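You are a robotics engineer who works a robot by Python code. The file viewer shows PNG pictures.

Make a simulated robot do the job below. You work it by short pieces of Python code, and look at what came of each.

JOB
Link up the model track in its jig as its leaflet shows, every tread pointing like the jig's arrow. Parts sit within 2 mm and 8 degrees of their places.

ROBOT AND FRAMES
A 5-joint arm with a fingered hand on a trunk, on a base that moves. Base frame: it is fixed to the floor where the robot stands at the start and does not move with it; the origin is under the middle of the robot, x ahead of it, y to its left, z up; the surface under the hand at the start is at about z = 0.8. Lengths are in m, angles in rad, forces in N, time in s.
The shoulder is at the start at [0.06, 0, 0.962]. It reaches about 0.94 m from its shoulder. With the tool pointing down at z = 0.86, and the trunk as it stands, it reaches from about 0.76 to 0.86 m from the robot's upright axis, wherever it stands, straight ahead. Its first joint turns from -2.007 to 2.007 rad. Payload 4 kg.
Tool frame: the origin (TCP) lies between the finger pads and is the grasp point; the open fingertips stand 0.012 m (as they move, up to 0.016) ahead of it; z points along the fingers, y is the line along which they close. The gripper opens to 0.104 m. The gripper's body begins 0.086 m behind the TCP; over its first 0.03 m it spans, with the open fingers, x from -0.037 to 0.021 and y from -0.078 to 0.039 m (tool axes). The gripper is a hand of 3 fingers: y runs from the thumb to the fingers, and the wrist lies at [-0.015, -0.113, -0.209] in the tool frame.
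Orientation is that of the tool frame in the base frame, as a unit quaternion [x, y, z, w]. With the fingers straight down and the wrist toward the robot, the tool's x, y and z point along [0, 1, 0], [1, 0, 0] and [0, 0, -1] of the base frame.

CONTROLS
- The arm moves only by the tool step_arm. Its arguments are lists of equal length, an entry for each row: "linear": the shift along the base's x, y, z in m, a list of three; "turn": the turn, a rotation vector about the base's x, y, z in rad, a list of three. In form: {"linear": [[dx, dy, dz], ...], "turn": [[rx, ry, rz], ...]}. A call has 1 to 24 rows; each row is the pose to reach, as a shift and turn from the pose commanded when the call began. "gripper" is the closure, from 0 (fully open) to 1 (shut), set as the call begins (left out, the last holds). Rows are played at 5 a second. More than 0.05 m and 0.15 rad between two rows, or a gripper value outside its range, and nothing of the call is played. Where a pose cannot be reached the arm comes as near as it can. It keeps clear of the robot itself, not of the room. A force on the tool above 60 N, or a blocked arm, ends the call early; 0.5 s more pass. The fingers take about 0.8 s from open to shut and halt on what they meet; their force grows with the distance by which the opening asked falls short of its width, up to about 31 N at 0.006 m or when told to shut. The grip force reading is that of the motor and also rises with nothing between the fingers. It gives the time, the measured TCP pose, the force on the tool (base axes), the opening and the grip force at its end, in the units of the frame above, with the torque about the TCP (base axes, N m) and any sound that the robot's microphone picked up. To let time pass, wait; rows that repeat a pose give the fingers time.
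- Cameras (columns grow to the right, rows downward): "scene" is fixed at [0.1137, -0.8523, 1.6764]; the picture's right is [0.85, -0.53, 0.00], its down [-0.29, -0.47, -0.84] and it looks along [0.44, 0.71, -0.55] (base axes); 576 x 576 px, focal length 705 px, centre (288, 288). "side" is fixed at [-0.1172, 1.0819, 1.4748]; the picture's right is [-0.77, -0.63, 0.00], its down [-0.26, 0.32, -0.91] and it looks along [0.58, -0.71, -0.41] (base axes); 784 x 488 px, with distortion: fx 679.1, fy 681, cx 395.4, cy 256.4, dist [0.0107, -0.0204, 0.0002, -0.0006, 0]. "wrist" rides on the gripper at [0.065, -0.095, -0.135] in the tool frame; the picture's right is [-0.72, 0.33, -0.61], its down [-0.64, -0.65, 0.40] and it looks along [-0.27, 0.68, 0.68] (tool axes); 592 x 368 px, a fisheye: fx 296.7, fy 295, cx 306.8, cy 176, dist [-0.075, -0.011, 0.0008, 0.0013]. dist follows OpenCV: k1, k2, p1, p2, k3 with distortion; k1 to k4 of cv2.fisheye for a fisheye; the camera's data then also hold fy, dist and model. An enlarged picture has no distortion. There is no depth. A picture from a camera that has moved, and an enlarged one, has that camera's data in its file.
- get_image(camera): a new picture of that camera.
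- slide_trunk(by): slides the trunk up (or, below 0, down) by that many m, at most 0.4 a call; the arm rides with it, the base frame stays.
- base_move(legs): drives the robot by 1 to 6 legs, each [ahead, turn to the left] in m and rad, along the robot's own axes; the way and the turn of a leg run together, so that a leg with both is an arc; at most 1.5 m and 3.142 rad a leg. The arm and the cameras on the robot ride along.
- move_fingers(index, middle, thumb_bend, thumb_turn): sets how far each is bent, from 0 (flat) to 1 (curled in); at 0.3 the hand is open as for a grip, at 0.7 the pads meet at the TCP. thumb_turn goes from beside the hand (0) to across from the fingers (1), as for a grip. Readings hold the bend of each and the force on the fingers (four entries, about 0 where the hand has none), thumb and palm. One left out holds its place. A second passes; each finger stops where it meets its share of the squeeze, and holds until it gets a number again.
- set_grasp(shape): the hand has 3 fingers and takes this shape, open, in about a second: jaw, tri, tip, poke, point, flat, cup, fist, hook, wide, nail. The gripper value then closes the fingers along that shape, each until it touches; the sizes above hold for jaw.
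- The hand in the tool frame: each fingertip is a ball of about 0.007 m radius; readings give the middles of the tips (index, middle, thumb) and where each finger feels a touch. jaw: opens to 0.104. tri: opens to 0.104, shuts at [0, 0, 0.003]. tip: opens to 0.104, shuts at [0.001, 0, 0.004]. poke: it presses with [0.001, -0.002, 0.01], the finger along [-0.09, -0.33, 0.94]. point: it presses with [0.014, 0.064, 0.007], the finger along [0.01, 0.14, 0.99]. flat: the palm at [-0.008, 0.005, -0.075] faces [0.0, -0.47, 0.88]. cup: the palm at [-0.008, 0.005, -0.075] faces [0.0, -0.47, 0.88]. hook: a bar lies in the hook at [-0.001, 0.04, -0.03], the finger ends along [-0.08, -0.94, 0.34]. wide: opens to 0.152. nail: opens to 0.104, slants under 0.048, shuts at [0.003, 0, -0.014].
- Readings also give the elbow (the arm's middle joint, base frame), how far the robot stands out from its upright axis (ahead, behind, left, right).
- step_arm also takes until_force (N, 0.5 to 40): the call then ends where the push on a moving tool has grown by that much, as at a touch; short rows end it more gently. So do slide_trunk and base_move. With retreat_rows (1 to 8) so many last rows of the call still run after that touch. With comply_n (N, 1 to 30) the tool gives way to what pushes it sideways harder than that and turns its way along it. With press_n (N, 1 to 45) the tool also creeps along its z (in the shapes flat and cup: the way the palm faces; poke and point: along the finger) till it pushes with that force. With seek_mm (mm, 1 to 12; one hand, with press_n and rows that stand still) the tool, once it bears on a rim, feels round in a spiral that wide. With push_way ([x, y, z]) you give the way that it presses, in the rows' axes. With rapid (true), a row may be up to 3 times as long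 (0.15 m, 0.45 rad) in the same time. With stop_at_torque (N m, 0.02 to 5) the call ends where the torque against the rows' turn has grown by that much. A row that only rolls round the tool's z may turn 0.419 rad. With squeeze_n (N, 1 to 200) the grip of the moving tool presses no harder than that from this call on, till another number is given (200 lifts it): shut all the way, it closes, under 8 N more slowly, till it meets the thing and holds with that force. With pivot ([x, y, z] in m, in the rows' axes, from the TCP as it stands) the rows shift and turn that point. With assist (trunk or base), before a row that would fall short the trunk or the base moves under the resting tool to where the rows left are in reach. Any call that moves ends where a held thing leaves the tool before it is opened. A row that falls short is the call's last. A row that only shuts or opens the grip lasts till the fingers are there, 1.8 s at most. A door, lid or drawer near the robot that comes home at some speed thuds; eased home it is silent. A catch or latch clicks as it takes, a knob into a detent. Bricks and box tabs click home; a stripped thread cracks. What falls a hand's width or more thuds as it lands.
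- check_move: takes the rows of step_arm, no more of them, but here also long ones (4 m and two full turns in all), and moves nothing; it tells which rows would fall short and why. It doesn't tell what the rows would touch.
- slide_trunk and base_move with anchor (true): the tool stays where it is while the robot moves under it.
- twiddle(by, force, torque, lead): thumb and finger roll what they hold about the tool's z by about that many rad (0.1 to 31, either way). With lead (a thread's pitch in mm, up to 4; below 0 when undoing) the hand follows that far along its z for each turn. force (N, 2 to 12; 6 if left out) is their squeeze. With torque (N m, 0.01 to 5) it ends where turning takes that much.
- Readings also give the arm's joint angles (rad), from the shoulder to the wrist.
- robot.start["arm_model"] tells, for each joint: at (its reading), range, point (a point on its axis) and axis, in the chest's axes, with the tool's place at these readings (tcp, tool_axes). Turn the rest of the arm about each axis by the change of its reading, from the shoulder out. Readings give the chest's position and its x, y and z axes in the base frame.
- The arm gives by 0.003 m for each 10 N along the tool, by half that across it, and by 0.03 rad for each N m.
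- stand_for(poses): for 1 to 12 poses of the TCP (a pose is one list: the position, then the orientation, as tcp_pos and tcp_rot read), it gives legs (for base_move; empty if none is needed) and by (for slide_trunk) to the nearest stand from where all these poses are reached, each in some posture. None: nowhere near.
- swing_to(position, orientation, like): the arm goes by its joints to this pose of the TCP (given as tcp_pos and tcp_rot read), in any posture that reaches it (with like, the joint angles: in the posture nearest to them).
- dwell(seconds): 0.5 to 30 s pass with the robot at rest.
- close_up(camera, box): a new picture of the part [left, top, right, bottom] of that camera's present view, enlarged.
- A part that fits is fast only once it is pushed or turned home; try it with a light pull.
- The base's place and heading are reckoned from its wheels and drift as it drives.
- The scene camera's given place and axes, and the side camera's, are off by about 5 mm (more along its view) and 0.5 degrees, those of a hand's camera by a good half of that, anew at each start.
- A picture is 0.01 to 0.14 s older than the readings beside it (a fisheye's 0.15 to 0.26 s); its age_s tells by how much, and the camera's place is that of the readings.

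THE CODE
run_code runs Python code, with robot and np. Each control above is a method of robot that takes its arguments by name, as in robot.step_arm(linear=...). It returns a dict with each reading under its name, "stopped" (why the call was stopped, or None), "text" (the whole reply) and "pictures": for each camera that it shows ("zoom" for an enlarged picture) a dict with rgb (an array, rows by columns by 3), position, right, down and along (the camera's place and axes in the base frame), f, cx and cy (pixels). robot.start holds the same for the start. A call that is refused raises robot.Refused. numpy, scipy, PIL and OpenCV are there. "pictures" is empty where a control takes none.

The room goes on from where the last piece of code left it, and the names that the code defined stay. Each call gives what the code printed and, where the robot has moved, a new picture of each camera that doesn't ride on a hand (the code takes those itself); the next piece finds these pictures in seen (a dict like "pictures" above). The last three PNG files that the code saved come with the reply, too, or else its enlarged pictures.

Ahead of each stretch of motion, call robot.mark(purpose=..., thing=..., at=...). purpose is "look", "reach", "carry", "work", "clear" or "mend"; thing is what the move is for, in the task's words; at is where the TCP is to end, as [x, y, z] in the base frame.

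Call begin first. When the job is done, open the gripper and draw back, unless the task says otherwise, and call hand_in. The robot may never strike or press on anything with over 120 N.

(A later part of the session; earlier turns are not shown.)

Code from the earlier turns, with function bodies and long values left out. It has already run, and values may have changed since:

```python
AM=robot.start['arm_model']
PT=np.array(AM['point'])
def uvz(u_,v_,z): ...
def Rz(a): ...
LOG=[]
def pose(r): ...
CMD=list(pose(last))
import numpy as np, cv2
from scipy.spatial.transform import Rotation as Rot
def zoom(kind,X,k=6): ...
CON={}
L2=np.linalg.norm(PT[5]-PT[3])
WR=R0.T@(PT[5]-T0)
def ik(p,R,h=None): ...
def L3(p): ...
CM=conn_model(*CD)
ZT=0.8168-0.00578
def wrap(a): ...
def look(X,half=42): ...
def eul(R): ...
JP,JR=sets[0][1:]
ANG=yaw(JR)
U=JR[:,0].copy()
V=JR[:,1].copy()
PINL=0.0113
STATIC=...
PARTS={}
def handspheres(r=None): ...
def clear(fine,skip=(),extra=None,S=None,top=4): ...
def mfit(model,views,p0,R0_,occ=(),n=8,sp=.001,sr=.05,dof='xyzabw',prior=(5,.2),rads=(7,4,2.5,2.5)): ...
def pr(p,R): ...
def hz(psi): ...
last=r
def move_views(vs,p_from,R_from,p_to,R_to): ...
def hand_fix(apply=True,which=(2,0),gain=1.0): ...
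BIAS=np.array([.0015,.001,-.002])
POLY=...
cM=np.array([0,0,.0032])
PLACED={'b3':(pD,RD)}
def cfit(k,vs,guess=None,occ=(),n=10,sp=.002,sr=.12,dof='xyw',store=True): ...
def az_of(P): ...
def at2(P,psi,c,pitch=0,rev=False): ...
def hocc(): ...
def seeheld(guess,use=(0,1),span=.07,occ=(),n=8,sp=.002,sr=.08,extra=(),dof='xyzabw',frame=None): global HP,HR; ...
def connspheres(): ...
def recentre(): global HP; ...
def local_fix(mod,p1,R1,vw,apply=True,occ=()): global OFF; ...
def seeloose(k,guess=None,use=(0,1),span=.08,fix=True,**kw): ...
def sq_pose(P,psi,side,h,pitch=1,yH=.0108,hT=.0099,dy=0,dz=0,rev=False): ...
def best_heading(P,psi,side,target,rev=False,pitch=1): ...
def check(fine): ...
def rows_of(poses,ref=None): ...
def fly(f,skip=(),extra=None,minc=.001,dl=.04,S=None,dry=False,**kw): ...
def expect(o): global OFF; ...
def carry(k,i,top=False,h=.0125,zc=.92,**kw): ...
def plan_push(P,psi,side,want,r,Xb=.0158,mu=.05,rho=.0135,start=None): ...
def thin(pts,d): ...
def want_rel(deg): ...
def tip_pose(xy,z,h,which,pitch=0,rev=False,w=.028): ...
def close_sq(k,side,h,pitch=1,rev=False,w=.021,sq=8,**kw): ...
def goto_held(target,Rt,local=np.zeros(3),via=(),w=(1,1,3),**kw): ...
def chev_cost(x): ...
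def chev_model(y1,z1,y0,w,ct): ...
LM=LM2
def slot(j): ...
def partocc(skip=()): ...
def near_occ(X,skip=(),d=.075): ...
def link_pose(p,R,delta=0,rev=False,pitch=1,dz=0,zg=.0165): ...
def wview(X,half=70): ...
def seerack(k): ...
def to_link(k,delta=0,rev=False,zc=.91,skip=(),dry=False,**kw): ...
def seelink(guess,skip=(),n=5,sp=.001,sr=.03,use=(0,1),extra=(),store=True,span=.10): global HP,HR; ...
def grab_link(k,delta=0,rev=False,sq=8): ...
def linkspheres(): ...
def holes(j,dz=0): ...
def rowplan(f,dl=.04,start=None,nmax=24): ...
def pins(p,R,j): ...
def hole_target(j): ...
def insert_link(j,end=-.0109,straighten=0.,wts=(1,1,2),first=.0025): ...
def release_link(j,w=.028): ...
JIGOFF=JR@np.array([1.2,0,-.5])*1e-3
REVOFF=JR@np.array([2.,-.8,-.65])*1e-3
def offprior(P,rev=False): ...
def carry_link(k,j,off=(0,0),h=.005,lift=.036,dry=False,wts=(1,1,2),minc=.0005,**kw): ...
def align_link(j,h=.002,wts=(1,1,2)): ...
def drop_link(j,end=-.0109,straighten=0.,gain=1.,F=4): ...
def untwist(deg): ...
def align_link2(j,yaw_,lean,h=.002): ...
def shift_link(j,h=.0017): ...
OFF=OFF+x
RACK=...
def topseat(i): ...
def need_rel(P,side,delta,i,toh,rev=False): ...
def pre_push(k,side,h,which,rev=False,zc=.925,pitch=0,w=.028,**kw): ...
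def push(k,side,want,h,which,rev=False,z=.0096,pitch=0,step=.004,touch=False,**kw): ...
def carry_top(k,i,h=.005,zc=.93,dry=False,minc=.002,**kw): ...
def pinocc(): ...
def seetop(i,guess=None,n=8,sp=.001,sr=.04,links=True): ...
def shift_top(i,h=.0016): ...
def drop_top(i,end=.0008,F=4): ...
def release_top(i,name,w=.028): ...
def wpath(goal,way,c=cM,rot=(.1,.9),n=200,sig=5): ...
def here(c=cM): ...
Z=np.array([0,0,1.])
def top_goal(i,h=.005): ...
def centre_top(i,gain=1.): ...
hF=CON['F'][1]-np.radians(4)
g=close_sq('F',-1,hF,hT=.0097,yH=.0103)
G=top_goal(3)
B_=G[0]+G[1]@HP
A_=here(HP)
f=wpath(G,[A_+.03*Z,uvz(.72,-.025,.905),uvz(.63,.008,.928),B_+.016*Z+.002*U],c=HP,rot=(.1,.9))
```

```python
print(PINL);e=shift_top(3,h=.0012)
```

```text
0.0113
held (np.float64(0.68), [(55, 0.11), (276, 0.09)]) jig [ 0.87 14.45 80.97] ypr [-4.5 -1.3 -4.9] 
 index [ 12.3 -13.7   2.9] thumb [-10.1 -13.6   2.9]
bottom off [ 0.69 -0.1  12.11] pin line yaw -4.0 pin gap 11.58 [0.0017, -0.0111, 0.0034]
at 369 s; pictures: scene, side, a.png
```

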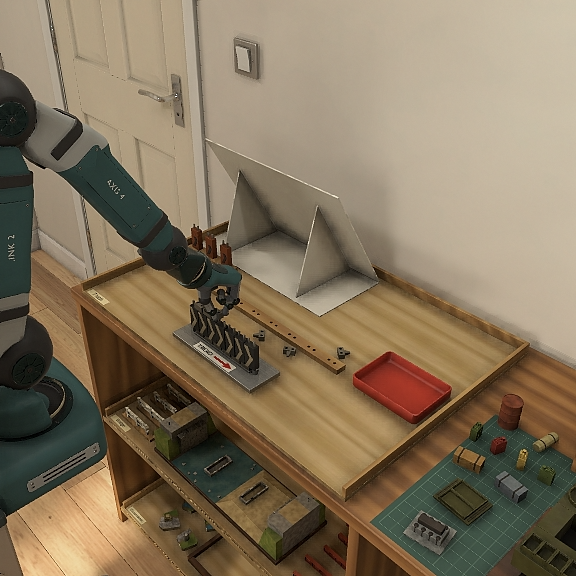

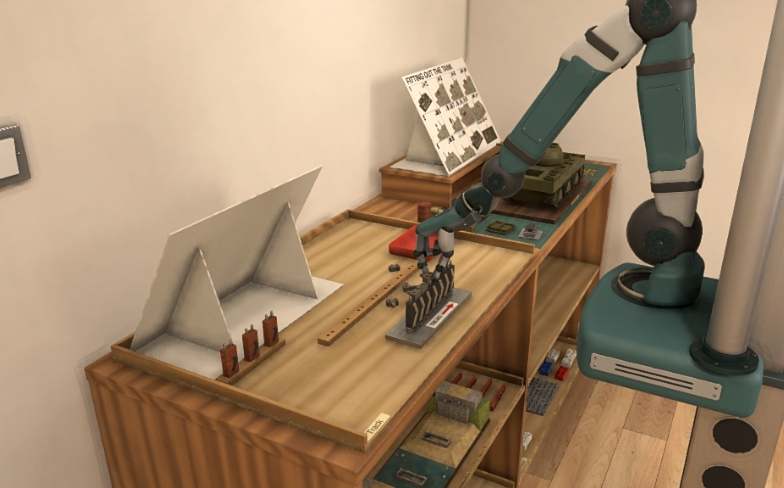

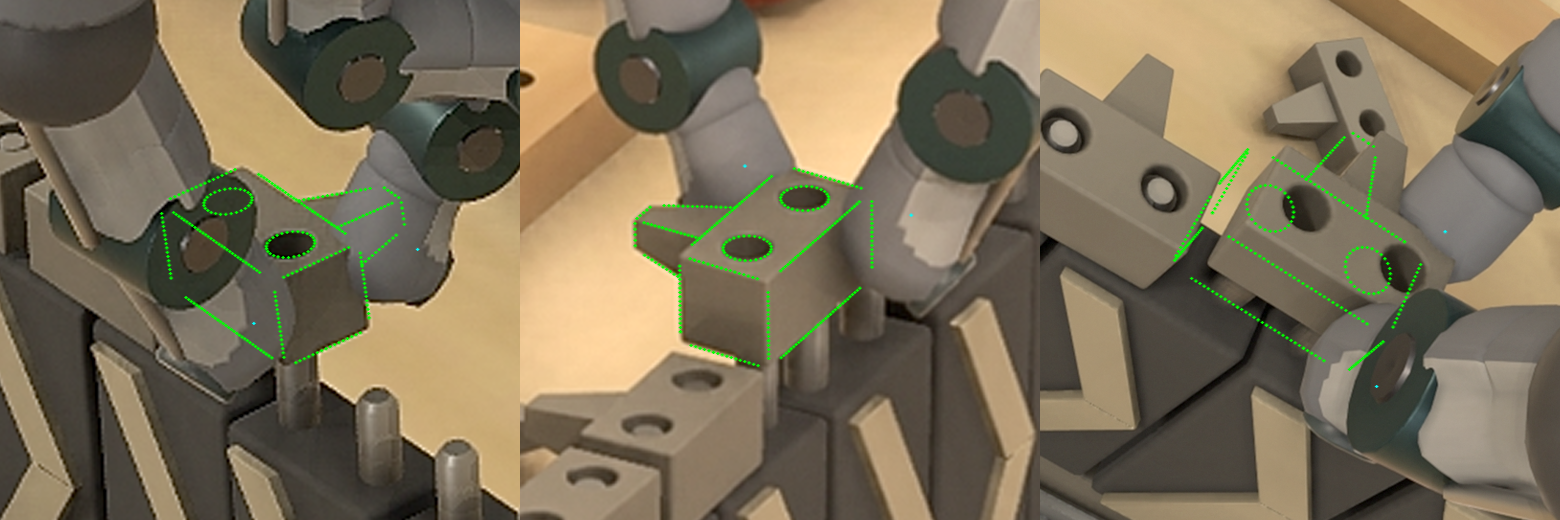

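```python
e=drop_top(3)
```

```text
t 370.7 F [-0.4 -0.3 -0.2] 8.1 [0.0018, 0.0113, 0.0036] [0.0017, -0.0111, 0.0034]
held (np.float64(0.69), [(58, 0.11), (244, 0.1)]) jig [ 0.29 14.61 70.07] ypr [-4.8 -1.3 -2.1] 
 index [ 12.2 -13.6   3.2] thumb [-10.2 -13.5   3.2]
  s3 0.68 [0.83 0.18 0.42] [-1.5  0.2 -0.6]
  s4 0.64 [-0.13  0.38  0.29] [-0.3  0.1 -0.2]
bottom off [ 0.04 -0.05  0.94] pin line yaw -3.5 pin gap 12.84 [0.0017, -0.0111, 0.0034]
at 371 s; pictures: scene, side, a.png
```

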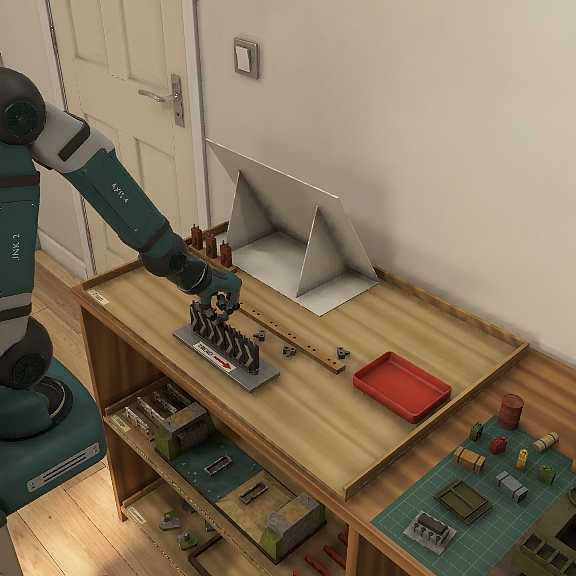

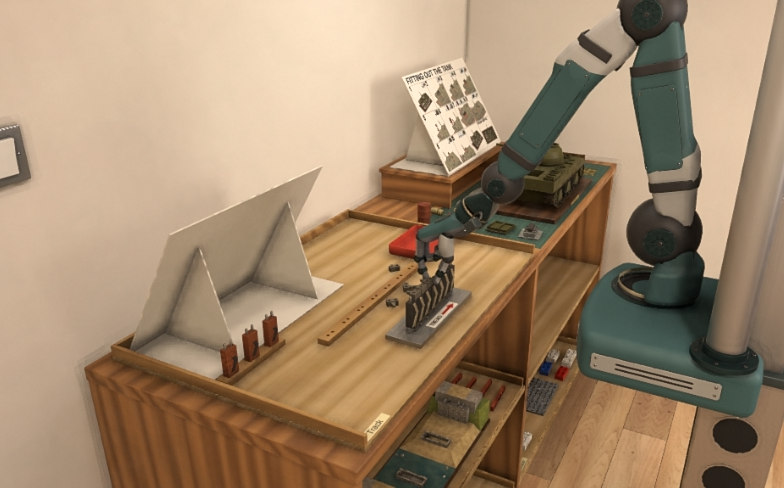

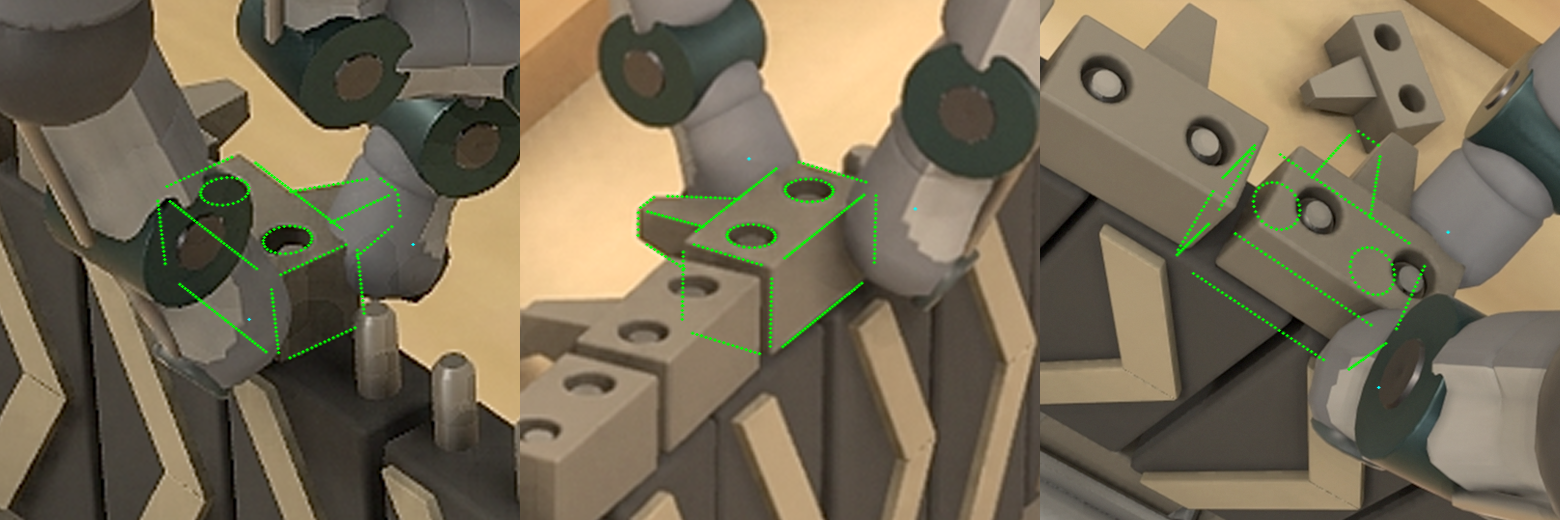

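```python
release_top(3,'F')
print(OFF*1000)
o=hand_fix(apply=False)
```

```text
F [ 0.6 -0.1  0.2]
held (np.float64(0.71), [(207, 0.11), (222, 0.07)]) jig [ 0.06 13.97 69.25] ypr [-2.4 -0.2 -0.1] 
 index [ 21.9 -15.    3.7] thumb [-22.  -12.7   4.3]
  s3 0.64 [ 0.8  -0.07  0.13] [-1.5  0.1 -0.1]
  s4 0.61 [-0.1   0.32  0.07] [-0.3  0.   0. ]
bottom off [-0.23 -0.11  0.39] pin line yaw -3.3 pin gap 12.5 [0.0008, -0.0225, 0.003]
off nominal [0.06 0.03 0.5 ]
[ 1.1772  0.233  -0.5   ]
 tip 2 off [-0.14  0.81 -1.61] ([8, 24], 0.07)
 tip 0 off [-1.15  2.56  0.28] ([33, 28], 0.17)
at 373 s; pictures: scene, side, a.png
```

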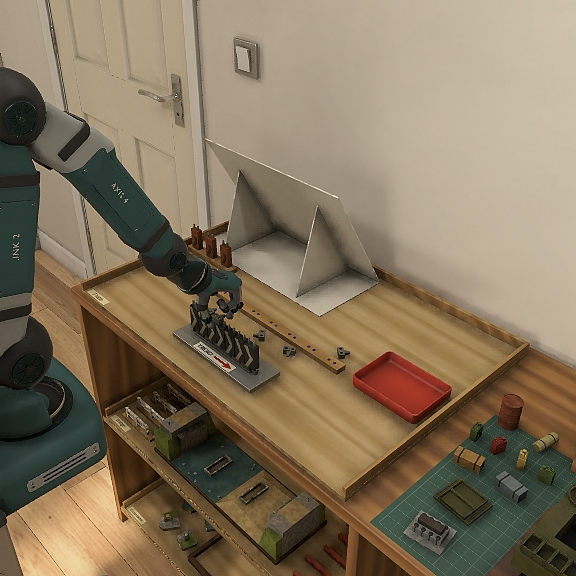

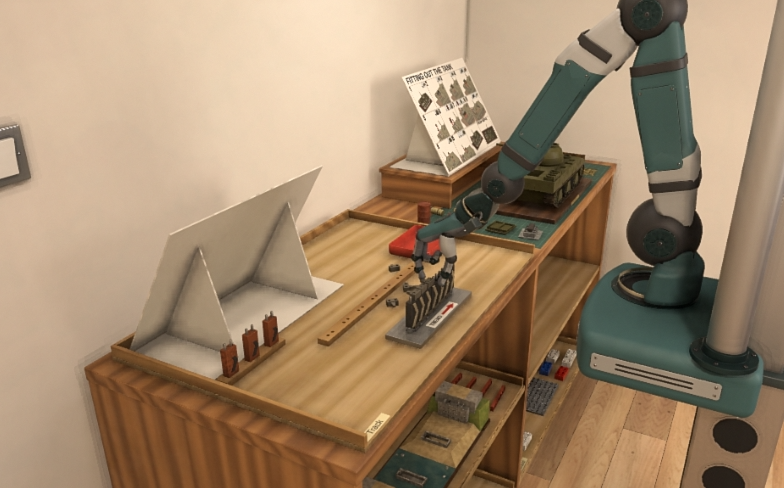

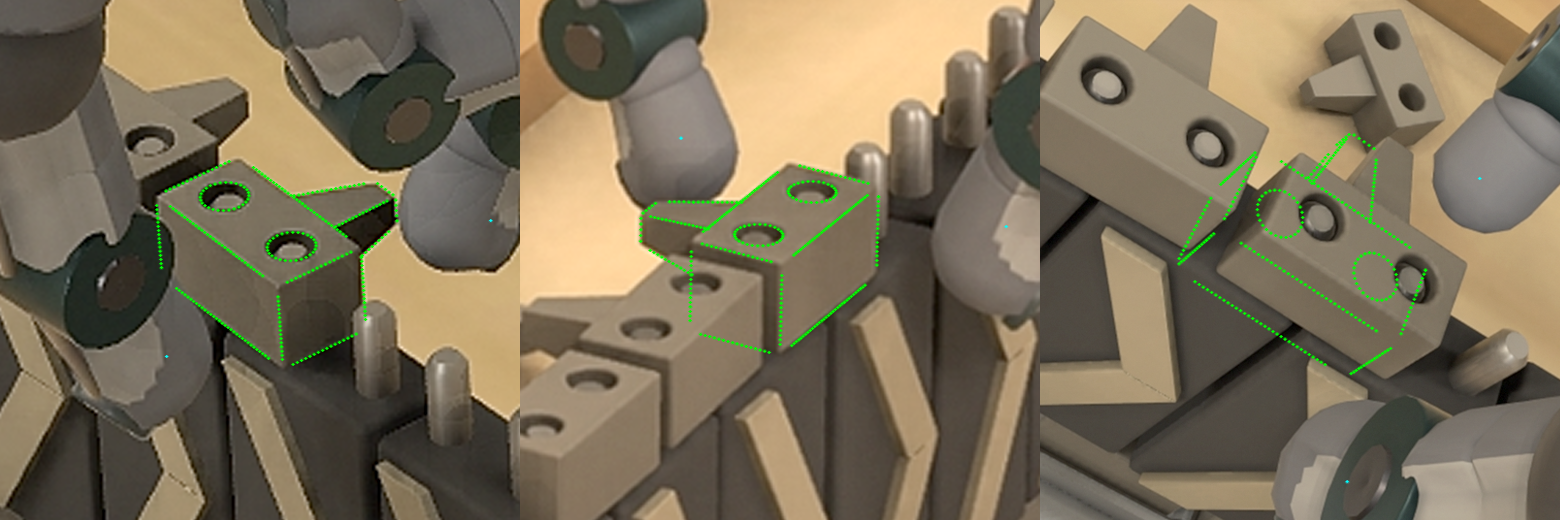

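```python
p,R=PLACED['t3'];vs=look(p,50);vs[2]=move_views([vs[2]],*pose(last),*CMD)[0]
o0=OFF.copy();x=local_fix(CM,p,R,vs[2],apply=False,occ=near_occ(p,['F']))
pp,RR=pose(last);print('reading-CMD',((pp-BIAS-CMD[0])@JR*1000).round(2),np.degrees(Rot.from_matrix(RR@CMD[1].T).as_rotvec()@JR).round(2))
print(JIGOFF@JR*1000,REVOFF@JR*1000,BIAS*1000)
# the call that stopped
for j,r in enumerate(LOG[-14:]): print(j-14,r['clock'],r['stopped'],(pose(r)[0]*1000).round(1),np.degrees(Rot.from_matrix(pose(r)[1]@pose(LOG[-15+j])[1].T).as_rotvec()).round(2))
for k in 'BCE':
    P,psi=CON[k];print(k,(P@U).round(4),(P@V).round(4),np.degrees(wrap(psi-az_of(P))).round(1),np.degrees(wrap(psi-ANG)).round(1))
print(RACK)
print(POLY)
```

```text
wrist (np.float64(0.83), [(296, 0.06)]) lateral [-0.13  3.37 -1.13] depth -4.14
 tip 2 off [-0.18  0.92 -1.54] ([9, 24], 0.06)
 tip 0 off [-1.14  2.56  0.28] ([33, 28], 0.18)
 hand off [-0.51  2.99 -0.61]
reading-CMD [-1.91  4.05  0.28] [ 0.02 -0.12  0.05]
[ 1.2 -0.  -0.5] [ 2.   -0.8  -0.65] [ 1.5  1.  -2. ]
-14 343.3 None [912.5 103.4 821.7] [0. 0. 0.]
-13 349.1 None [560.3 197.8 913.5] [  -1.89   -0.48 -154.72]
-12 350.1 None [564.6 197.4 910.8] [ 0.14  0.18 -0.11]
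-11 352.1 None [566.3 195.8 897.7] [ 0.21 -0.29  0.03]
-10 353.1 None [565.2 196.6 896.4] [0. 0. 0.]
-9 355.0 None [565.3 196.6 896.2] [0. 0. 0.]
-8 360.7 None [773.6  95.6 826. ] [  1.56   1.   156.02]
-7 361.9 None [773.9  94.5 821.8] [ 0.16 -0.03  0.24]
-6 362.9 stopped in row 1: the held thing left the tool; the commanded pose is now the measured one [774.   94.6 821.9] [0. 0. 0.]
-5 366.1 None [580.  125.1 914.4] [-4.4  -0.73 12.73]
-4 367.0 None [579.7 123.3 909.8] [0. 0. 0.]
-3 368.0 None [579.8 122.6 909.4] [-0.08 -0.08 -0.09]
-2 370.1 None [579.2 122.3 898.2] [-0.16 -0.01 -0.  ]
-1 372.0 None [579.3 122.3 898.2] [0. 0. 0.]
B 0.6839 -0.0034 130.9 133.8
C 0.6907 -0.0772 -141.6 -147.2
E 0.7587 -0.1504 -25.4 -37.6
{'p': array([0.7086, 0.1402, 0.8167]), 'R': array([[ 0.981 , -0.1942,  0.    ],
       [ 0.1942,  0.981 ,  0.    ],
       [ 0.    ,  0.    ,  1.    ]]), 's': {'V': array([[-0.0133, -0.193 , -0.006 ],
       [-0.0133,  0.193 , -0.006 ],
       [-0.0133,  0.193 ,  0.006 ],
       [-0.0133, -0.193 ,  0.006 ],
       [ 0.0133, -0.193 , -0.006 ],
       [ 0.0133,  0.193 , -0.006 ],
       [ 0.0133,  0.193 ,  0.006 ],
       [ 0.0133, -0.193 ,  0.006 ]]), 'N': array([[-1., -0., -0.],
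       [ 1.,  0.,  0.],
       [ 0.,  0., -1.],
       [ 0.,  1.,  0.],
       [-0.,  0.,  1.],
       [ 0., -1.,  0.]]), 'D': array([0.0133, 0.0133, 0.006 , 0.193 , 0.006 , 0.193 ]), 'E': {(0, 1): [0, 2], (1, 2): [0, 3], (2, 3): [0, 4], (0, 3): [0, 5], (4, 5): [1, 2], (5, 6): [1, 3], (6, 7): [1, 4], (4, 7): [1, 5], (1, 5): [2, 3], (0, 4): [2, 5], (2, 6): [3, 4], (3, 7): [4, 5]}}}
[[-0.0059 -0.0118]
 [ 0.0059 -0.0118]
 [ 0.0059 -0.0044]
 [ 0.0178 -0.0019]
 [ 0.0178  0.0019]
 [ 0.0059  0.0044]
 [ 0.0059  0.0118]
 [-0.0059  0.0118]]
at 373 s; pictures: 1266_zoom.png, 1267_zoom.png, 1268_zoom.png
```

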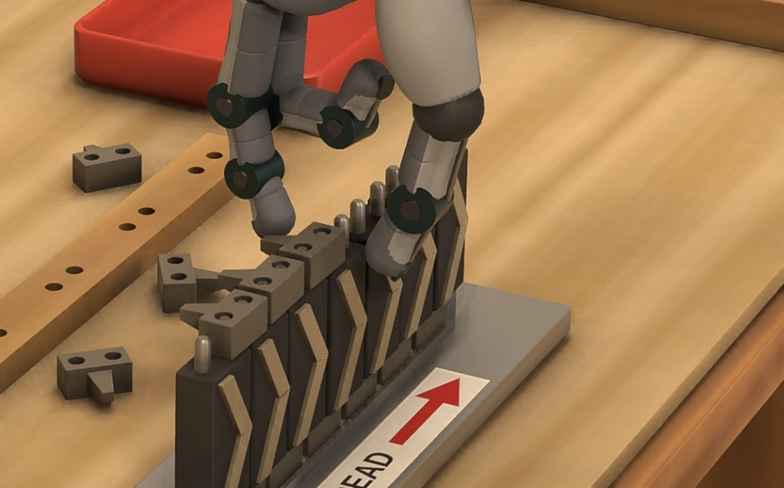

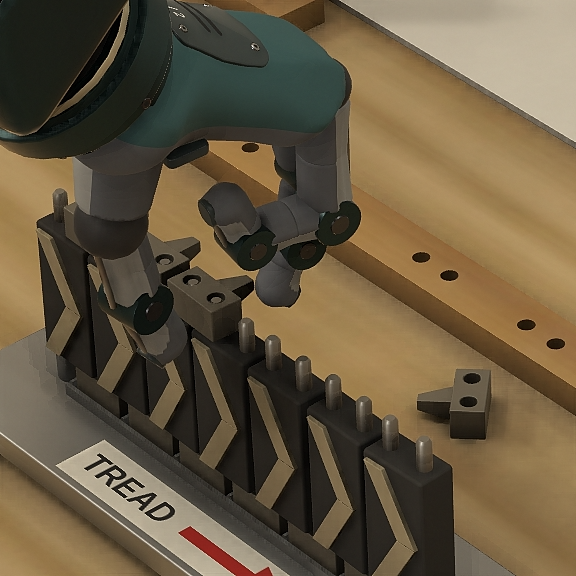

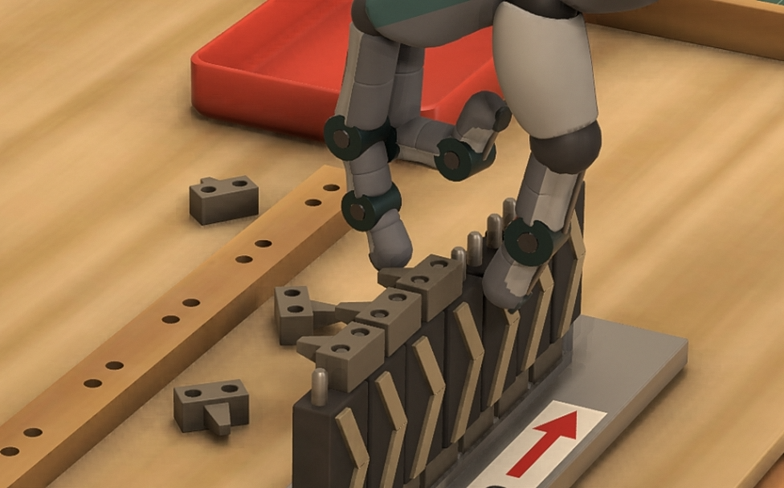

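```python
CMD[0]=CMD[0]+JR@np.array([-.5,3.0,-.6])*1e-3;OFF=JIGOFF.copy()
for k in 'BCE':
    P,psi=CON[k];cfit(k,[zoom('scene',P),zoom('side',P)],occ=hocc()+[o for o in near_occ(P,[k],d=.2)],n=6,sp=.001,sr=.05)
def push2(xy,psi,pts,balls,rho=.017,cof=.0013,step=1e-4):
    """frictionless quasi-static push by several balls (offset from the path, radius)"""
    c=np.array(xy[:2],float)+cof*hz(psi)[:2];A=POLY-[cof,0];D=np.roll(A,-1,0)-A;tr=[]
    for a,b in zip(pts[:-1],pts[1:]):
        a=np.array(a[:2]);b=np.array(b[:2]);n=max(1,int(np.linalg.norm(b-a)/step));hit=set()
        for k in range(1,n+1):
            x=a+(b-a)*k/n
            for it in range(4):
                for j,(o,r) in enumerate(balls):
                    R2=Rz(psi)[:2,:2];q=R2.T@(x+o-c);f=np.clip(((q-A)*D).sum(1)/(D*D).sum(1),0,1);Pn=A+f[:,None]*D;d=np.linalg.norm(q-Pn,axis=1);i=d.argmin()
                    if d[i]>=r-1e-6: continue
                    nrm=(Pn[i]-q)/d[i];J=np.array([-Pn[i][1],Pn[i][0]]);F=nrm*(r-d[i])/(1+(J@nrm/rho)**2);c=c+R2@F;psi+=J@F/rho**2;hit.add((j,int(i)))
        tr.append((c-cof*hz(psi)[:2],psi,sorted(hit)))
    return tr
P,psi=CON['C']
for de in (-7,-4): need_rel(P+U*-.011+V*.03,-1,de,4,True)
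print(cM,last['fingertips'],STATIC.keys())
```

```text
B (np.float64(0.81), [(309, 0.07), (325, 0.05)]) u,v,z 0.6839 -0.0034 0.8168 horn-U 133.5 rel 130.7 moved [ 0. -0.  0.]
C (np.float64(0.75), [(323, 0.06), (265, 0.1)]) u,v,z 0.6907 -0.0773 0.8168 horn-U -147.2 rel -141.5 moved [-0.  -0.1  0. ]
E (np.float64(0.82), [(310, 0.06), (270, 0.09)]) u,v,z 0.7587 -0.1505 0.8168 horn-U -37.6 rel -25.4 moved [-0.  -0.1  0. ]
needs rel -6.0 rest [-0.3 -0.   0. ] [ 3.82 -2.89] pick roll 0.25
needs rel -6.0 rest [ 0.3  0.  -0. ] [ 3.81 -2.96] pick roll 0.19
[0.     0.     0.0032] [[0.0005, 0.0214, 0.0047], [-0.0086, -0.0036, -0.0485], [0.0008, -0.0225, 0.003]] dict_keys(['rack', 'tray', 'standfoot', 'rib', 'ribfoot', 'redrack', 'rimL', 'rimR', 'rimB', 'wall', 'plate', 'postL', 'postR'])
at 373 s; pictures: 1272_zoom.png, 1273_zoom.png, 1274_zoom.png
```

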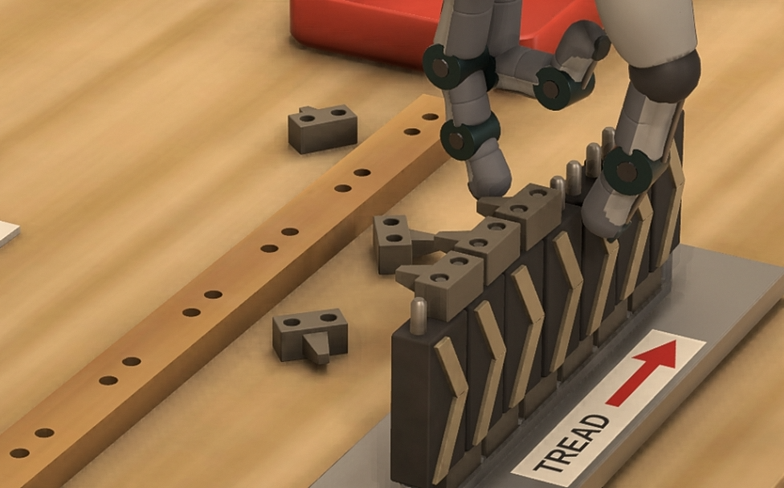

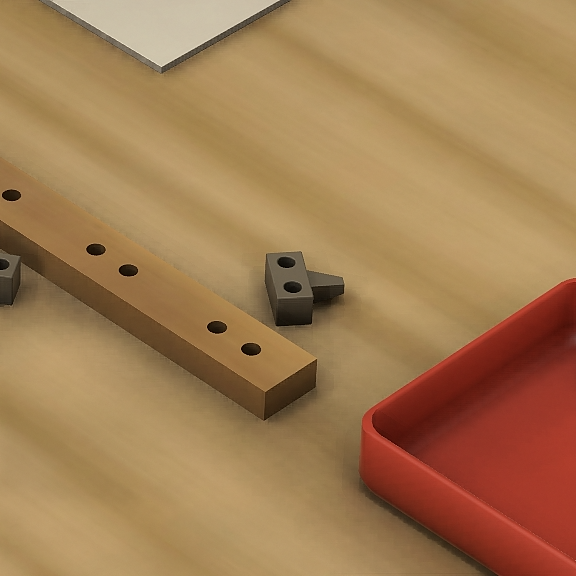

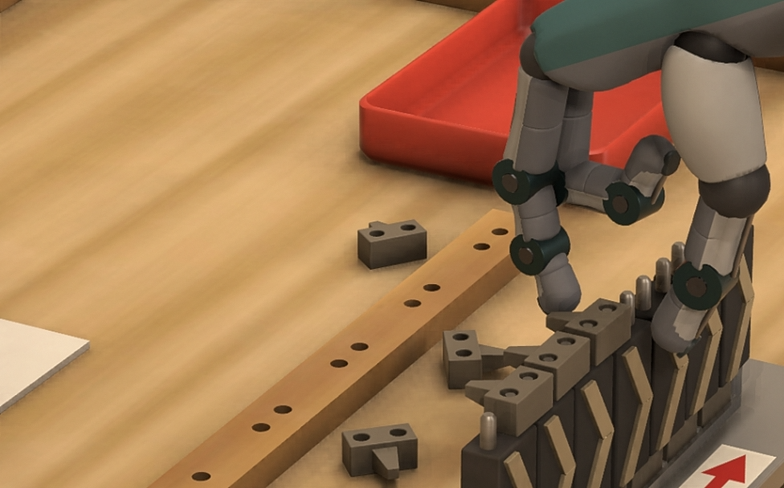

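```python
def Sw(w):
    r=dict(last);ft=np.array(last['fingertips']);ft[0]=[.001,w/2+.0073,.0038];ft[2]=[.001,-w/2-.0077,.003];r['fingertips']=ft.tolist();return handspheres(r)
def planC(P,psi,h,w,Xb=.003,L1=.018,rel=174,r=.007):
    balls=[(np.zeros(2),r),(-hz(h)[:2]*(w+.015),.0077)];R2=lambda a:Rz(a)[:2,:2];xy=np.array(P[:2]);hw=lambda X:.00444-(X-.0059)*.2092
    Y1=.0118+r;pts=[xy+R2(psi)@[Xb,Y1+.002],xy+R2(psi)@[Xb,Y1]];hits=set()
    def go(X,Y):
        nonlocal xy,psi
        nx=xy+R2(psi)@[X,Y];xy,psi,hh=push2(xy,psi,[pts[-1],nx],balls)[-1];pts.append(nx);hits.update(hh)
    for k in range(int(L1/.0004)): go(Xb,Y1-.0004)
    mid=(xy.copy(),psi,len(pts));rr=r+.0008
    for a in np.radians([90,60,30,0]): go(.0059+rr*np.cos(a),.0118+rr*np.sin(a))
    X=.0158;Yb=hw(X)+r*1.0216;go(X,Yb)
    for k in range(400):
        if want_rel(rel)(np.r_[xy,P[2]],psi)>=0: break
        go(X,Yb-.0004)
    return pts,np.r_[xy,P[2]],psi,mid,hits
P,psi=CON['C']
for w,hd in ((.002,0),(.018,0),(.028,0),(.018,15),(.028,15),(.028,25)):
    h=az_of(P)+np.radians(hd);pts,P2,psi2,mid,hits=planC(P,psi,h,w)
    print('w',w,hd,'end u,v',(P2@U).round(4),(P2@V).round(4),'mid',(np.r_[mid[0],0]@U).round(4),np.degrees(mid[1]-psi).round(1),hits)
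    c=np.array([.001,w/2+.0073,.0038]);rows=[at2(np.r_[x,ZT+.0096],h,c,0) for x in pts[::4]];clear(rows,skip=['C'],S=Sw(w))
T=sq_pose(P2,psi2,-1,psi2+np.pi-np.radians(6));clear([T],skip=['C'],S=Sw(.021))
```

```text
w 0.002 0 end u,v 0.6856 -0.0504 mid 0.6843 -11.8 {(0, 4), (1, 4), (0, 6)}
clearance mm [('rack', np.float64(1.2), 0), ('s6', np.float64(7.2), 24), ('s6pins', np.float64(8.9), 24), ('s7', np.float64(9.8), 18)]
w 0.018 0 end u,v 0.6838 -0.0501 mid 0.6831 -5.1 {(0, 4), (0, 6)}
clearance mm [('s6', np.float64(-4.7), 28), ('plate', np.float64(-3.6), 26), ('s6pins', np.float64(-2.0), 28), ('s7', np.float64(-1.1), 18)]
w 0.028 0 end u,v 0.6838 -0.0501 mid 0.6831 -5.1 {(0, 4), (0, 6)}
clearance mm [('s6', np.float64(-10.7), 28), ('s6pins', np.float64(-8.2), 28), ('plate', np.float64(-7.5), 14), ('s7', np.float64(-6.5), 18)]
w 0.018 15 end u,v 0.6838 -0.0501 mid 0.6831 -5.1 {(0, 4), (0, 6)}
clearance mm [('s6', np.float64(-7.3), 26), ('s7', np.float64(-4.5), 20), ('s6pins', np.float64(-4.5), 26), ('plate', np.float64(-3.6), 26)]
w 0.028 15 end u,v 0.6838 -0.0501 mid 0.6831 -5.1 {(0, 4), (0, 6)}
clearance mm [('s6', np.float64(-12.6), 26), ('s7', np.float64(-10.7), 18), ('s6pins', np.float64(-10.6), 26), ('plate', np.float64(-7.5), 14)]
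w 0.028 25 end u,v 0.6838 -0.0501 mid 0.6831 -5.1 {(0, 4), (0, 6)}
clearance mm [('s6', np.float64(-15.0), 20), ('s7', np.float64(-14.6), 18), ('s6pins', np.float64(-14.1), 26), ('s7pins', np.float64(-10.6), 14)]
clearance mm [('rack', np.float64(-1.1), 0), ('B', np.float64(15.0), 0), ('plate', np.float64(23.0), 0), ('s6pins', np.float64(24.3), 0)]
at 373 s; pictures: none, as the robot has not moved
```

```python
def planC(P,psi,h,w,Xb=.004,Xe=0.,L1=.018,rel=174,r=.007,XH=.0162):
    balls=[(np.zeros(2),r),(-hz(h)[:2]*(w+.015),.0077)];R2=lambda a:Rz(a)[:2,:2];xy=np.array(P[:2]);hw=lambda X:.00444-(X-.0059)*.2092
    Y1=.0118+r;pts=[xy+R2(psi)@[Xb,Y1+.0015],xy+R2(psi)@[Xb,Y1]];hits=set()
    def go(X,Y):
        nonlocal xy,psi
        nx=xy+R2(psi)@[X,Y];xy,psi,hh=push2(xy,psi,[pts[-1],nx],balls)[-1];pts.append(nx);hits.update(hh)
    for k in range(int(L1/.0004)): go(Xb+(Xe-Xb)*min(1,k*.0004/.008),Y1-.0004)
    mid=(xy.copy(),psi,len(pts));rr=r+.001
    for a in np.radians([90,60,30]): go(.0059+rr*np.cos(a),.0118+rr*np.sin(a))
    X=XH;Yb=hw(X)+r*1.0216;go(X,Yb)
    for k in range(400):
        if want_rel(rel)(np.r_[xy,P[2]],psi)>=0: break
        go(X,Yb-.0004)
    return pts,np.r_[xy,P[2]],psi,mid,hits
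w=.002
for hd,Xe,L1 in ((0,.003,.026),(10,.001,.02),(15,.001,.02),(15,0,.02),(20,0,.018),(20,-.001,.018),(15,.0013,.022)):
    h=az_of(P)+np.radians(hd);pts,P2,psi2,mid,hits=planC(P,psi,h,w,Xe=Xe,L1=L1)
    print(hd,Xe,L1,'end u,v',(P2@U).round(4),(P2@V).round(4),'mid',(np.r_[mid[0],0]@U).round(4),np.degrees(mid[1]-psi).round(1),hits)
    c=np.array([.001,w/2+.0073,.0038]);rows=[at2(np.r_[x,ZT+.0096],h,c,0) for x in pts[::2]];clear(rows,skip=['C'],S=Sw(w))
    T=sq_pose(P2,psi2,-1,psi2+np.pi-np.radians(6));clear([T],skip=['C'],S=Sw(.018))
```

```text
0 0.003 0.026 end u,v 0.6832 -0.0455 mid 0.6819 -14.1 {(0, 4), (1, 4), (0, 6)}
clearance mm [('rack', np.float64(2.1), 0), ('s6', np.float64(4.4), 56), ('s6pins', np.float64(6.2), 56), ('s5', np.float64(7.0), 56)]
clearance mm [('rack', np.float64(0.9), 0), ('B', np.float64(11.3), 0), ('plate', np.float64(23.3), 0), ('Bhorn', np.float64(23.4), 0)]
10 0.001 0.02 end u,v 0.6819 -0.0475 mid 0.6816 -1.2 {(0, 4), (0, 6)}
clearance mm [('s6', np.float64(1.9), 60), ('rack', np.float64(2.2), 0), ('s6pins', np.float64(3.5), 58), ('s5', np.float64(5.5), 60)]
clearance mm [('rack', np.float64(2.2), 0), ('B', np.float64(13.6), 0), ('plate', np.float64(22.2), 0), ('s6pins', np.float64(23.9), 0)]
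15 0.001 0.02 end u,v 0.6819 -0.0475 mid 0.6816 -1.2 {(0, 4), (0, 6)}
clearance mm [('s6', np.float64(0.7), 58), ('s6pins', np.float64(1.8), 58), ('rack', np.float64(2.4), 0), ('s5', np.float64(4.3), 60)]
clearance mm [('rack', np.float64(2.2), 0), ('B', np.float64(13.6), 0), ('plate', np.float64(22.2), 0), ('s6pins', np.float64(23.9), 0)]
15 0 0.02 end u,v 0.6812 -0.0468 mid 0.6813 1.5 {(0, 4), (0, 6)}
clearance mm [('s6', np.float64(0.1), 60), ('s6pins', np.float64(1.2), 60), ('rack', np.float64(2.4), 0), ('s5', np.float64(3.5), 62)]
clearance mm [('rack', np.float64(2.8), 0), ('B', np.float64(13.5), 0), ('plate', np.float64(21.7), 0), ('s6', np.float64(23.8), 0)]
20 0 0.018 end u,v 0.6825 -0.0488 mid 0.6825 1.0 {(0, 4), (0, 6)}
clearance mm [('s6', np.float64(-0.3), 56), ('s6pins', np.float64(-0.0), 56), ('rack', np.float64(2.7), 0), ('s5', np.float64(3.0), 58)]
clearance mm [('rack', np.float64(1.6), 0), ('B', np.float64(14.4), 0), ('plate', np.float64(22.7), 0), ('s6pins', np.float64(24.2), 0)]
20 -0.001 0.018 end u,v 0.682 -0.0481 mid 0.6823 3.1 {(0, 4), (0, 6)}
clearance mm [('s6', np.float64(-0.8), 58), ('s6pins', np.float64(-0.5), 58), ('s5', np.float64(2.4), 60), ('rack', np.float64(2.7), 0)]
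clearance mm [('rack', np.float64(2.0), 0), ('B', np.float64(13.9), 0), ('plate', np.float64(22.4), 0), ('s6pins', np.float64(23.9), 0)]
15 0.0013 0.022 end u,v 0.6813 -0.0467 mid 0.681 -2.0 {(0, 4), (0, 6)}
clearance mm [('s6', np.float64(0.2), 60), ('s6pins', np.float64(1.3), 58), ('rack', np.float64(2.4), 0), ('s5', np.float64(3.6), 60)]
clearance mm [('rack', np.float64(2.8), 0), ('B', np.float64(13.5), 0), ('plate', np.float64(21.7), 0), ('s6', np.float64(23.8), 0)]
at 373 s; pictures: none, as the robot has not moved
```

```python
w=.002;hC=az_of(P)+np.radians(10);pts,P2,psi2,mid,hits=planC(P,psi,hC,w,Xe=.001,L1=.022)
print('end u,v',(P2@U).round(4),(P2@V).round(4),hits)
c=np.array([.001,w/2+.0073,.0038])
for pt in (-6,-9):
    rows=[at2(np.r_[x,ZT+.0096],hC,c,pt) for x in pts[::2]];clear(rows,skip=['C'],S=Sw(w));check(rows)
X0=P+Rz(psi)@[.0055,.0118+.007+.0025,0];T0=at2(np.r_[X0[:2],ZT+.021],hC,c,-8)
clear([T0],S=Sw(w));print((here()@U).round(4),(here()@V).round(4),here()[2],pr(*CMD),pr(*T0))
B_=T0[0]+T0[1]@cM;print(B_@U,B_@V,B_[2])
expect(offprior(P));A_=here()
uvz=lambda u,v,z:U*u+V*v+np.array([0,0,z])
f=wpath(T0,[A_+[0,0,.022]+U*.002,uvz(A_@U+.03,A_@V-.022,.928),uvz(.675,-.075,.905),uvz(B_@U,B_@V+.002,.858)])
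for ww in (.028,.002): fly(f,S=Sw(ww),dry=True)
print([ (round(t*1000,1)) for t in np.array([ (p+R@cM)[2] for p,R in rowplan(f)[0]])])
```

```text
end u,v 0.6811 -0.0463 {(0, 4), (0, 6)}
clearance mm [('rack', np.float64(1.4), 0), ('plate', np.float64(8.6), 60), ('s6', np.float64(9.7), 62), ('s5', np.float64(12.2), 62)]
reach 0.409 q4max 1.032 q2min 0.71 roll -0.28 -0.19 jump 0.01
clearance mm [('rack', np.float64(1.0), 0), ('plate', np.float64(9.3), 60), ('s6', np.float64(13.7), 62), ('s5', np.float64(16.4), 62)]
reach 0.421 q4max 0.214 q2min 1.47 roll -0.28 -0.19 jump 0.01
clearance mm [('C', np.float64(6.6), 0), ('rack', np.float64(7.9), 0), ('Chorn', np.float64(10.8), 0), ('plate', np.float64(44.2), 0)]
Traceback (most recent call last):
  File "code182", line 7, in <module>
    clear([T0],S=Sw(w));print((here()@U).round(4),(here()@V).round(4),here()[2],pr(*CMD),pr(*T0))
                                                                                ~~^^^^^^
  File "code49", line 9, in pr
    def pr(p,R): q=ik(p,R)[0];return q[1]+q[3]+q[5],q[6]
                   ~~^^^^^
  File "code18", line 28, in ik
    Rf=fk(q)[1];q[6]=Rot.from_matrix(Rf.T@Rl).as_rotvec()@A_ROLL
       ~~^^^
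  File "code8", line 33, in fk
    return (R@T0+t,R@R0,pts) if full else (R@T0+t,R@R0)
                                           ~^~~
ValueError: setting an array element with a sequence. The requested array has an inhomogeneous shape after 2 dimensions. The detected shape was (2, 3) + inhomogeneous part.
at 373 s; pictures: none, as the robot has not moved
```

```python
import re
T0=np.array(AM['tcp']);L1=np.linalg.norm(PT[3]-PT[1]);print(L1,L2,WR)
import dis,types,ast
def used_globals():
    o={}
    def walk(co,n):
        for i in dis.get_instructions(co):
            if i.opname=='LOAD_GLOBAL': o.setdefault(i.argval,set()).add(n)
        for k in co.co_consts:
            if isinstance(k,types.CodeType): walk(k,n)
    for n,v in list(globals().items()):
        if isinstance(v,types.FunctionType) and v.__code__.co_filename.startswith('code'): walk(v.__code__,n)
    return o
UG=used_globals()
mine={'p','R','vs','o0','x','pp','RR','j','r','k','P','psi','de','w','hd','h','pts','P2','psi2','mid','hits','c','rows','T','Xe','hC','pt','X0','n','e','o','fn','ln'}
print({k:UG[k] for k in mine if k in UG})
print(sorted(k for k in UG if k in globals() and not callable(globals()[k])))
print(np.round(ik(*CMD)[0],3),np.round(last['joints'],3) if 'joints' in last else last.keys())
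```

```text
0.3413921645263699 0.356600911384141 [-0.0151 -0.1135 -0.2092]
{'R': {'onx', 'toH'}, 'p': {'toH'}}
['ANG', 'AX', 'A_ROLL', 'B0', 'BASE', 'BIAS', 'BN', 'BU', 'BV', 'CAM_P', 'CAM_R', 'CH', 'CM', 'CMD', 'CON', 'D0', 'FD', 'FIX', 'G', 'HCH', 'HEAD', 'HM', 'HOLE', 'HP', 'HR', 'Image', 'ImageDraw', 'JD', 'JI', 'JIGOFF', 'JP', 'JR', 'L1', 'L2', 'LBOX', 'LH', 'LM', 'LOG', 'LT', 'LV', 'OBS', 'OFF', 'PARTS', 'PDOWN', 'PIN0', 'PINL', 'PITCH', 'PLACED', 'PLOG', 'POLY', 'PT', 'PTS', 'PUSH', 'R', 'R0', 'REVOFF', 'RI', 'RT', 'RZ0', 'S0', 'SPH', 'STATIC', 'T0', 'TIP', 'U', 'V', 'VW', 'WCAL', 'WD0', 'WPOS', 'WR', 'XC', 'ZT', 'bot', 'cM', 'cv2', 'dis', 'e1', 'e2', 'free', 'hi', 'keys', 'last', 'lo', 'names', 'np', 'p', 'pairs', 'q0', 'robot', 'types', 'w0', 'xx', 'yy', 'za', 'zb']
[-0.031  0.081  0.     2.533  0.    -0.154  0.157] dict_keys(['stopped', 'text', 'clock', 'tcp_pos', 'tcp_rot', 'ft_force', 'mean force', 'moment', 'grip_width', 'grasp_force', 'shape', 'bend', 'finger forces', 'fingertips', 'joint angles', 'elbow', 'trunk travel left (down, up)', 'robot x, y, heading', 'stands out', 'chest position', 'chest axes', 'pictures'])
at 373 s; pictures: none, as the robot has not moved
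```

```python
print(np.round(last['joint angles'],3))
P,psi=CON['C'];cI=np.array([.001,w/2+.0073,.0038])
for pt in (-5,-7):
    rows=[at2(np.r_[x,ZT+.0096],hC,cI,pt) for x in pts[::2]];clear(rows,skip=['C'],S=Sw(w));check(rows)
X0=P+Rz(psi)@[.0058,.0118+.007+.0025,0];TC=at2(np.r_[X0[:2],ZT+.019],hC,cI,-6)
clear([TC],S=Sw(w));print((here()@U).round(4),(here()@V).round(4),here()[2],pr(*CMD),pr(*TC))
B_=TC[0]+TC[1]@cM;print(B_@U,B_@V,B_[2])
expect(offprior(P));A_=here()
uvz=lambda u,v,z:U*u+V*v+np.array([0,0,z])
f=wpath(TC,[A_+[0,0,.022]+U*.002,uvz(A_@U+.03,A_@V-.022,.928),uvz(.68,-.078,.905),uvz(B_@U,B_@V+.002,.856)])
for ww in (.028,.002): fly(f,S=Sw(ww),dry=True)
print(np.round([[ (p+R@cM)@U,(p+R@cM)@V,(p+R@cM)[2]] for p,R in rowplan(f)[0]],4))
```

```text
[-0.031  0.089  0.     2.534  0.    -0.164  0.159]
clearance mm [('rack', np.float64(1.6), 0), ('s6', np.float64(8.2), 62), ('plate', np.float64(8.4), 60), ('s5', np.float64(10.8), 62)]
reach 0.405 q4max 2.246 q2min 0.44 roll -0.28 -0.19 jump 0.01
clearance mm [('rack', np.float64(1.3), 0), ('plate', np.float64(8.8), 60), ('s6', np.float64(11.1), 62), ('s5', np.float64(13.6), 62)]
reach 0.413 q4max 2.219 q2min 0.44 roll -0.28 -0.19 jump 0.01
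clearance mm [('C', np.float64(5.3), 0), ('rack', np.float64(6.9), 0), ('Chorn', np.float64(8.8), 0), ('plate', np.float64(41.4), 0)]
0.5919 0.006 0.8961331505519249 (np.float64(2.459753862865043), np.float64(0.15656611218622427)) (np.float64(2.5834365235796666), np.float64(-0.28495084017331734))
0.6892724829625456 -0.09986218399559976 0.8316265880090166
reach 0.409 q4max 2.533 q2min 0.02 roll -0.28 0.16 jump 0.02
clearance mm [('rack', np.float64(-0.9), 50), ('Fhorn', np.float64(1.7), 0), ('F', np.float64(8.2), 4), ('s4', np.float64(9.7), 0), ('C', np.float64(10.0), 50)]
7 rows  every row is in reach
reach 0.409 q4max 2.533 q2min 0.02 roll -0.28 0.16 jump 0.02
clearance mm [('F', np.float64(-4.8), 0), ('s4pins', np.float64(-1.6), 0), ('Fhorn', np.float64(0.5), 0), ('s4', np.float64(2.8), 0), ('C', np.float64(5.3), 50)]
7 rows  every row is in reach
[[ 0.5934  0.0061  0.915 ]
 [ 0.6202 -0.0145  0.9277]
 [ 0.6477 -0.0404  0.9238]
 [ 0.6722 -0.0672  0.9126]
 [ 0.6857 -0.0889  0.887 ]
 [ 0.6893 -0.0985  0.8506]
 [ 0.6893 -0.0999  0.8316]]
at 373 s; pictures: scene, side
```

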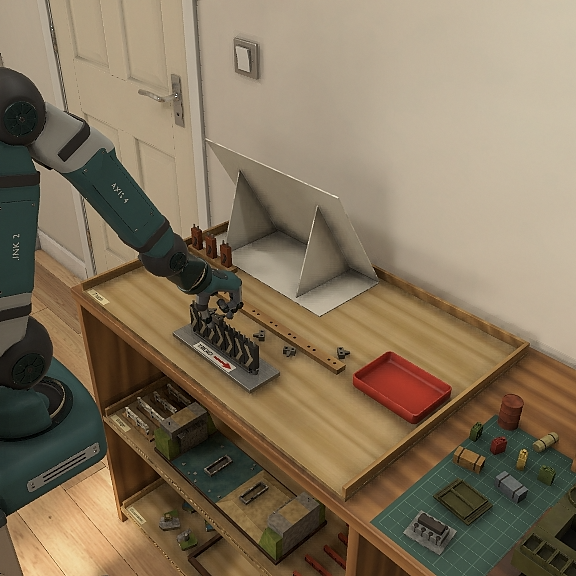

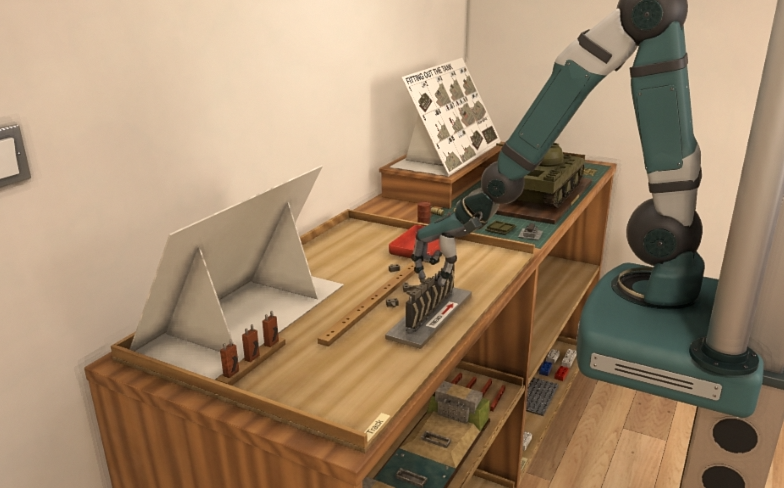

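```python
TC=at2(np.r_[X0[:2],ZT+.026],hC,cI,-6);B_=TC[0]+TC[1]@cM;A_=here()
f=wpath(TC,[A_+[0,0,.022]+U*.002-V*.001,uvz(A_@U+.03,A_@V-.022,.928),uvz(.68,-.078,.905),uvz(B_@U,B_@V+.002,.86)])
robot.mark(purpose='reach',thing='connector',at=L3(TC[0]))
fly(f)
p1,R1=seeloose('C')
```

```text
reach 0.409 q4max 2.533 q2min 0.02 roll -0.28 0.16 jump 0.02
clearance mm [('Fhorn', np.float64(2.0), 0), ('rack', np.float64(5.3), 50), ('F', np.float64(8.3), 0), ('s4', np.float64(9.2), 0), ('s4pins', np.float64(11.5), 0)]
7 rows  every row is in reach
t 375.0 F [ 0.1 -0.2 -0.3] err [ 0.3  0.6 -2.6]
C (np.float64(0.61), [(115, 0.12), (285, 0.13)]) u,v,z 0.6907 -0.0772 0.8168 horn-U -146.9 rel -141.3 moved [0.  0.1 0. ]
 wrist (np.float64(0.66), [(313, 0.07)]) lateral [-1.09  1.03 -0.98] depth -2.5
 tip 2 off [-0.32  0.98  0.21] ([16, 25], 0.04)
 tip 0 off [ 0.23  0.29 -0.02] ([29, 32], 0.1)
 hand off [-0.95  1.01 -0.38]
 index [-4.8 26.7 17.7] thumb [33.   5.3 23.9]
at 375 s; pictures: scene, side, a.png
```

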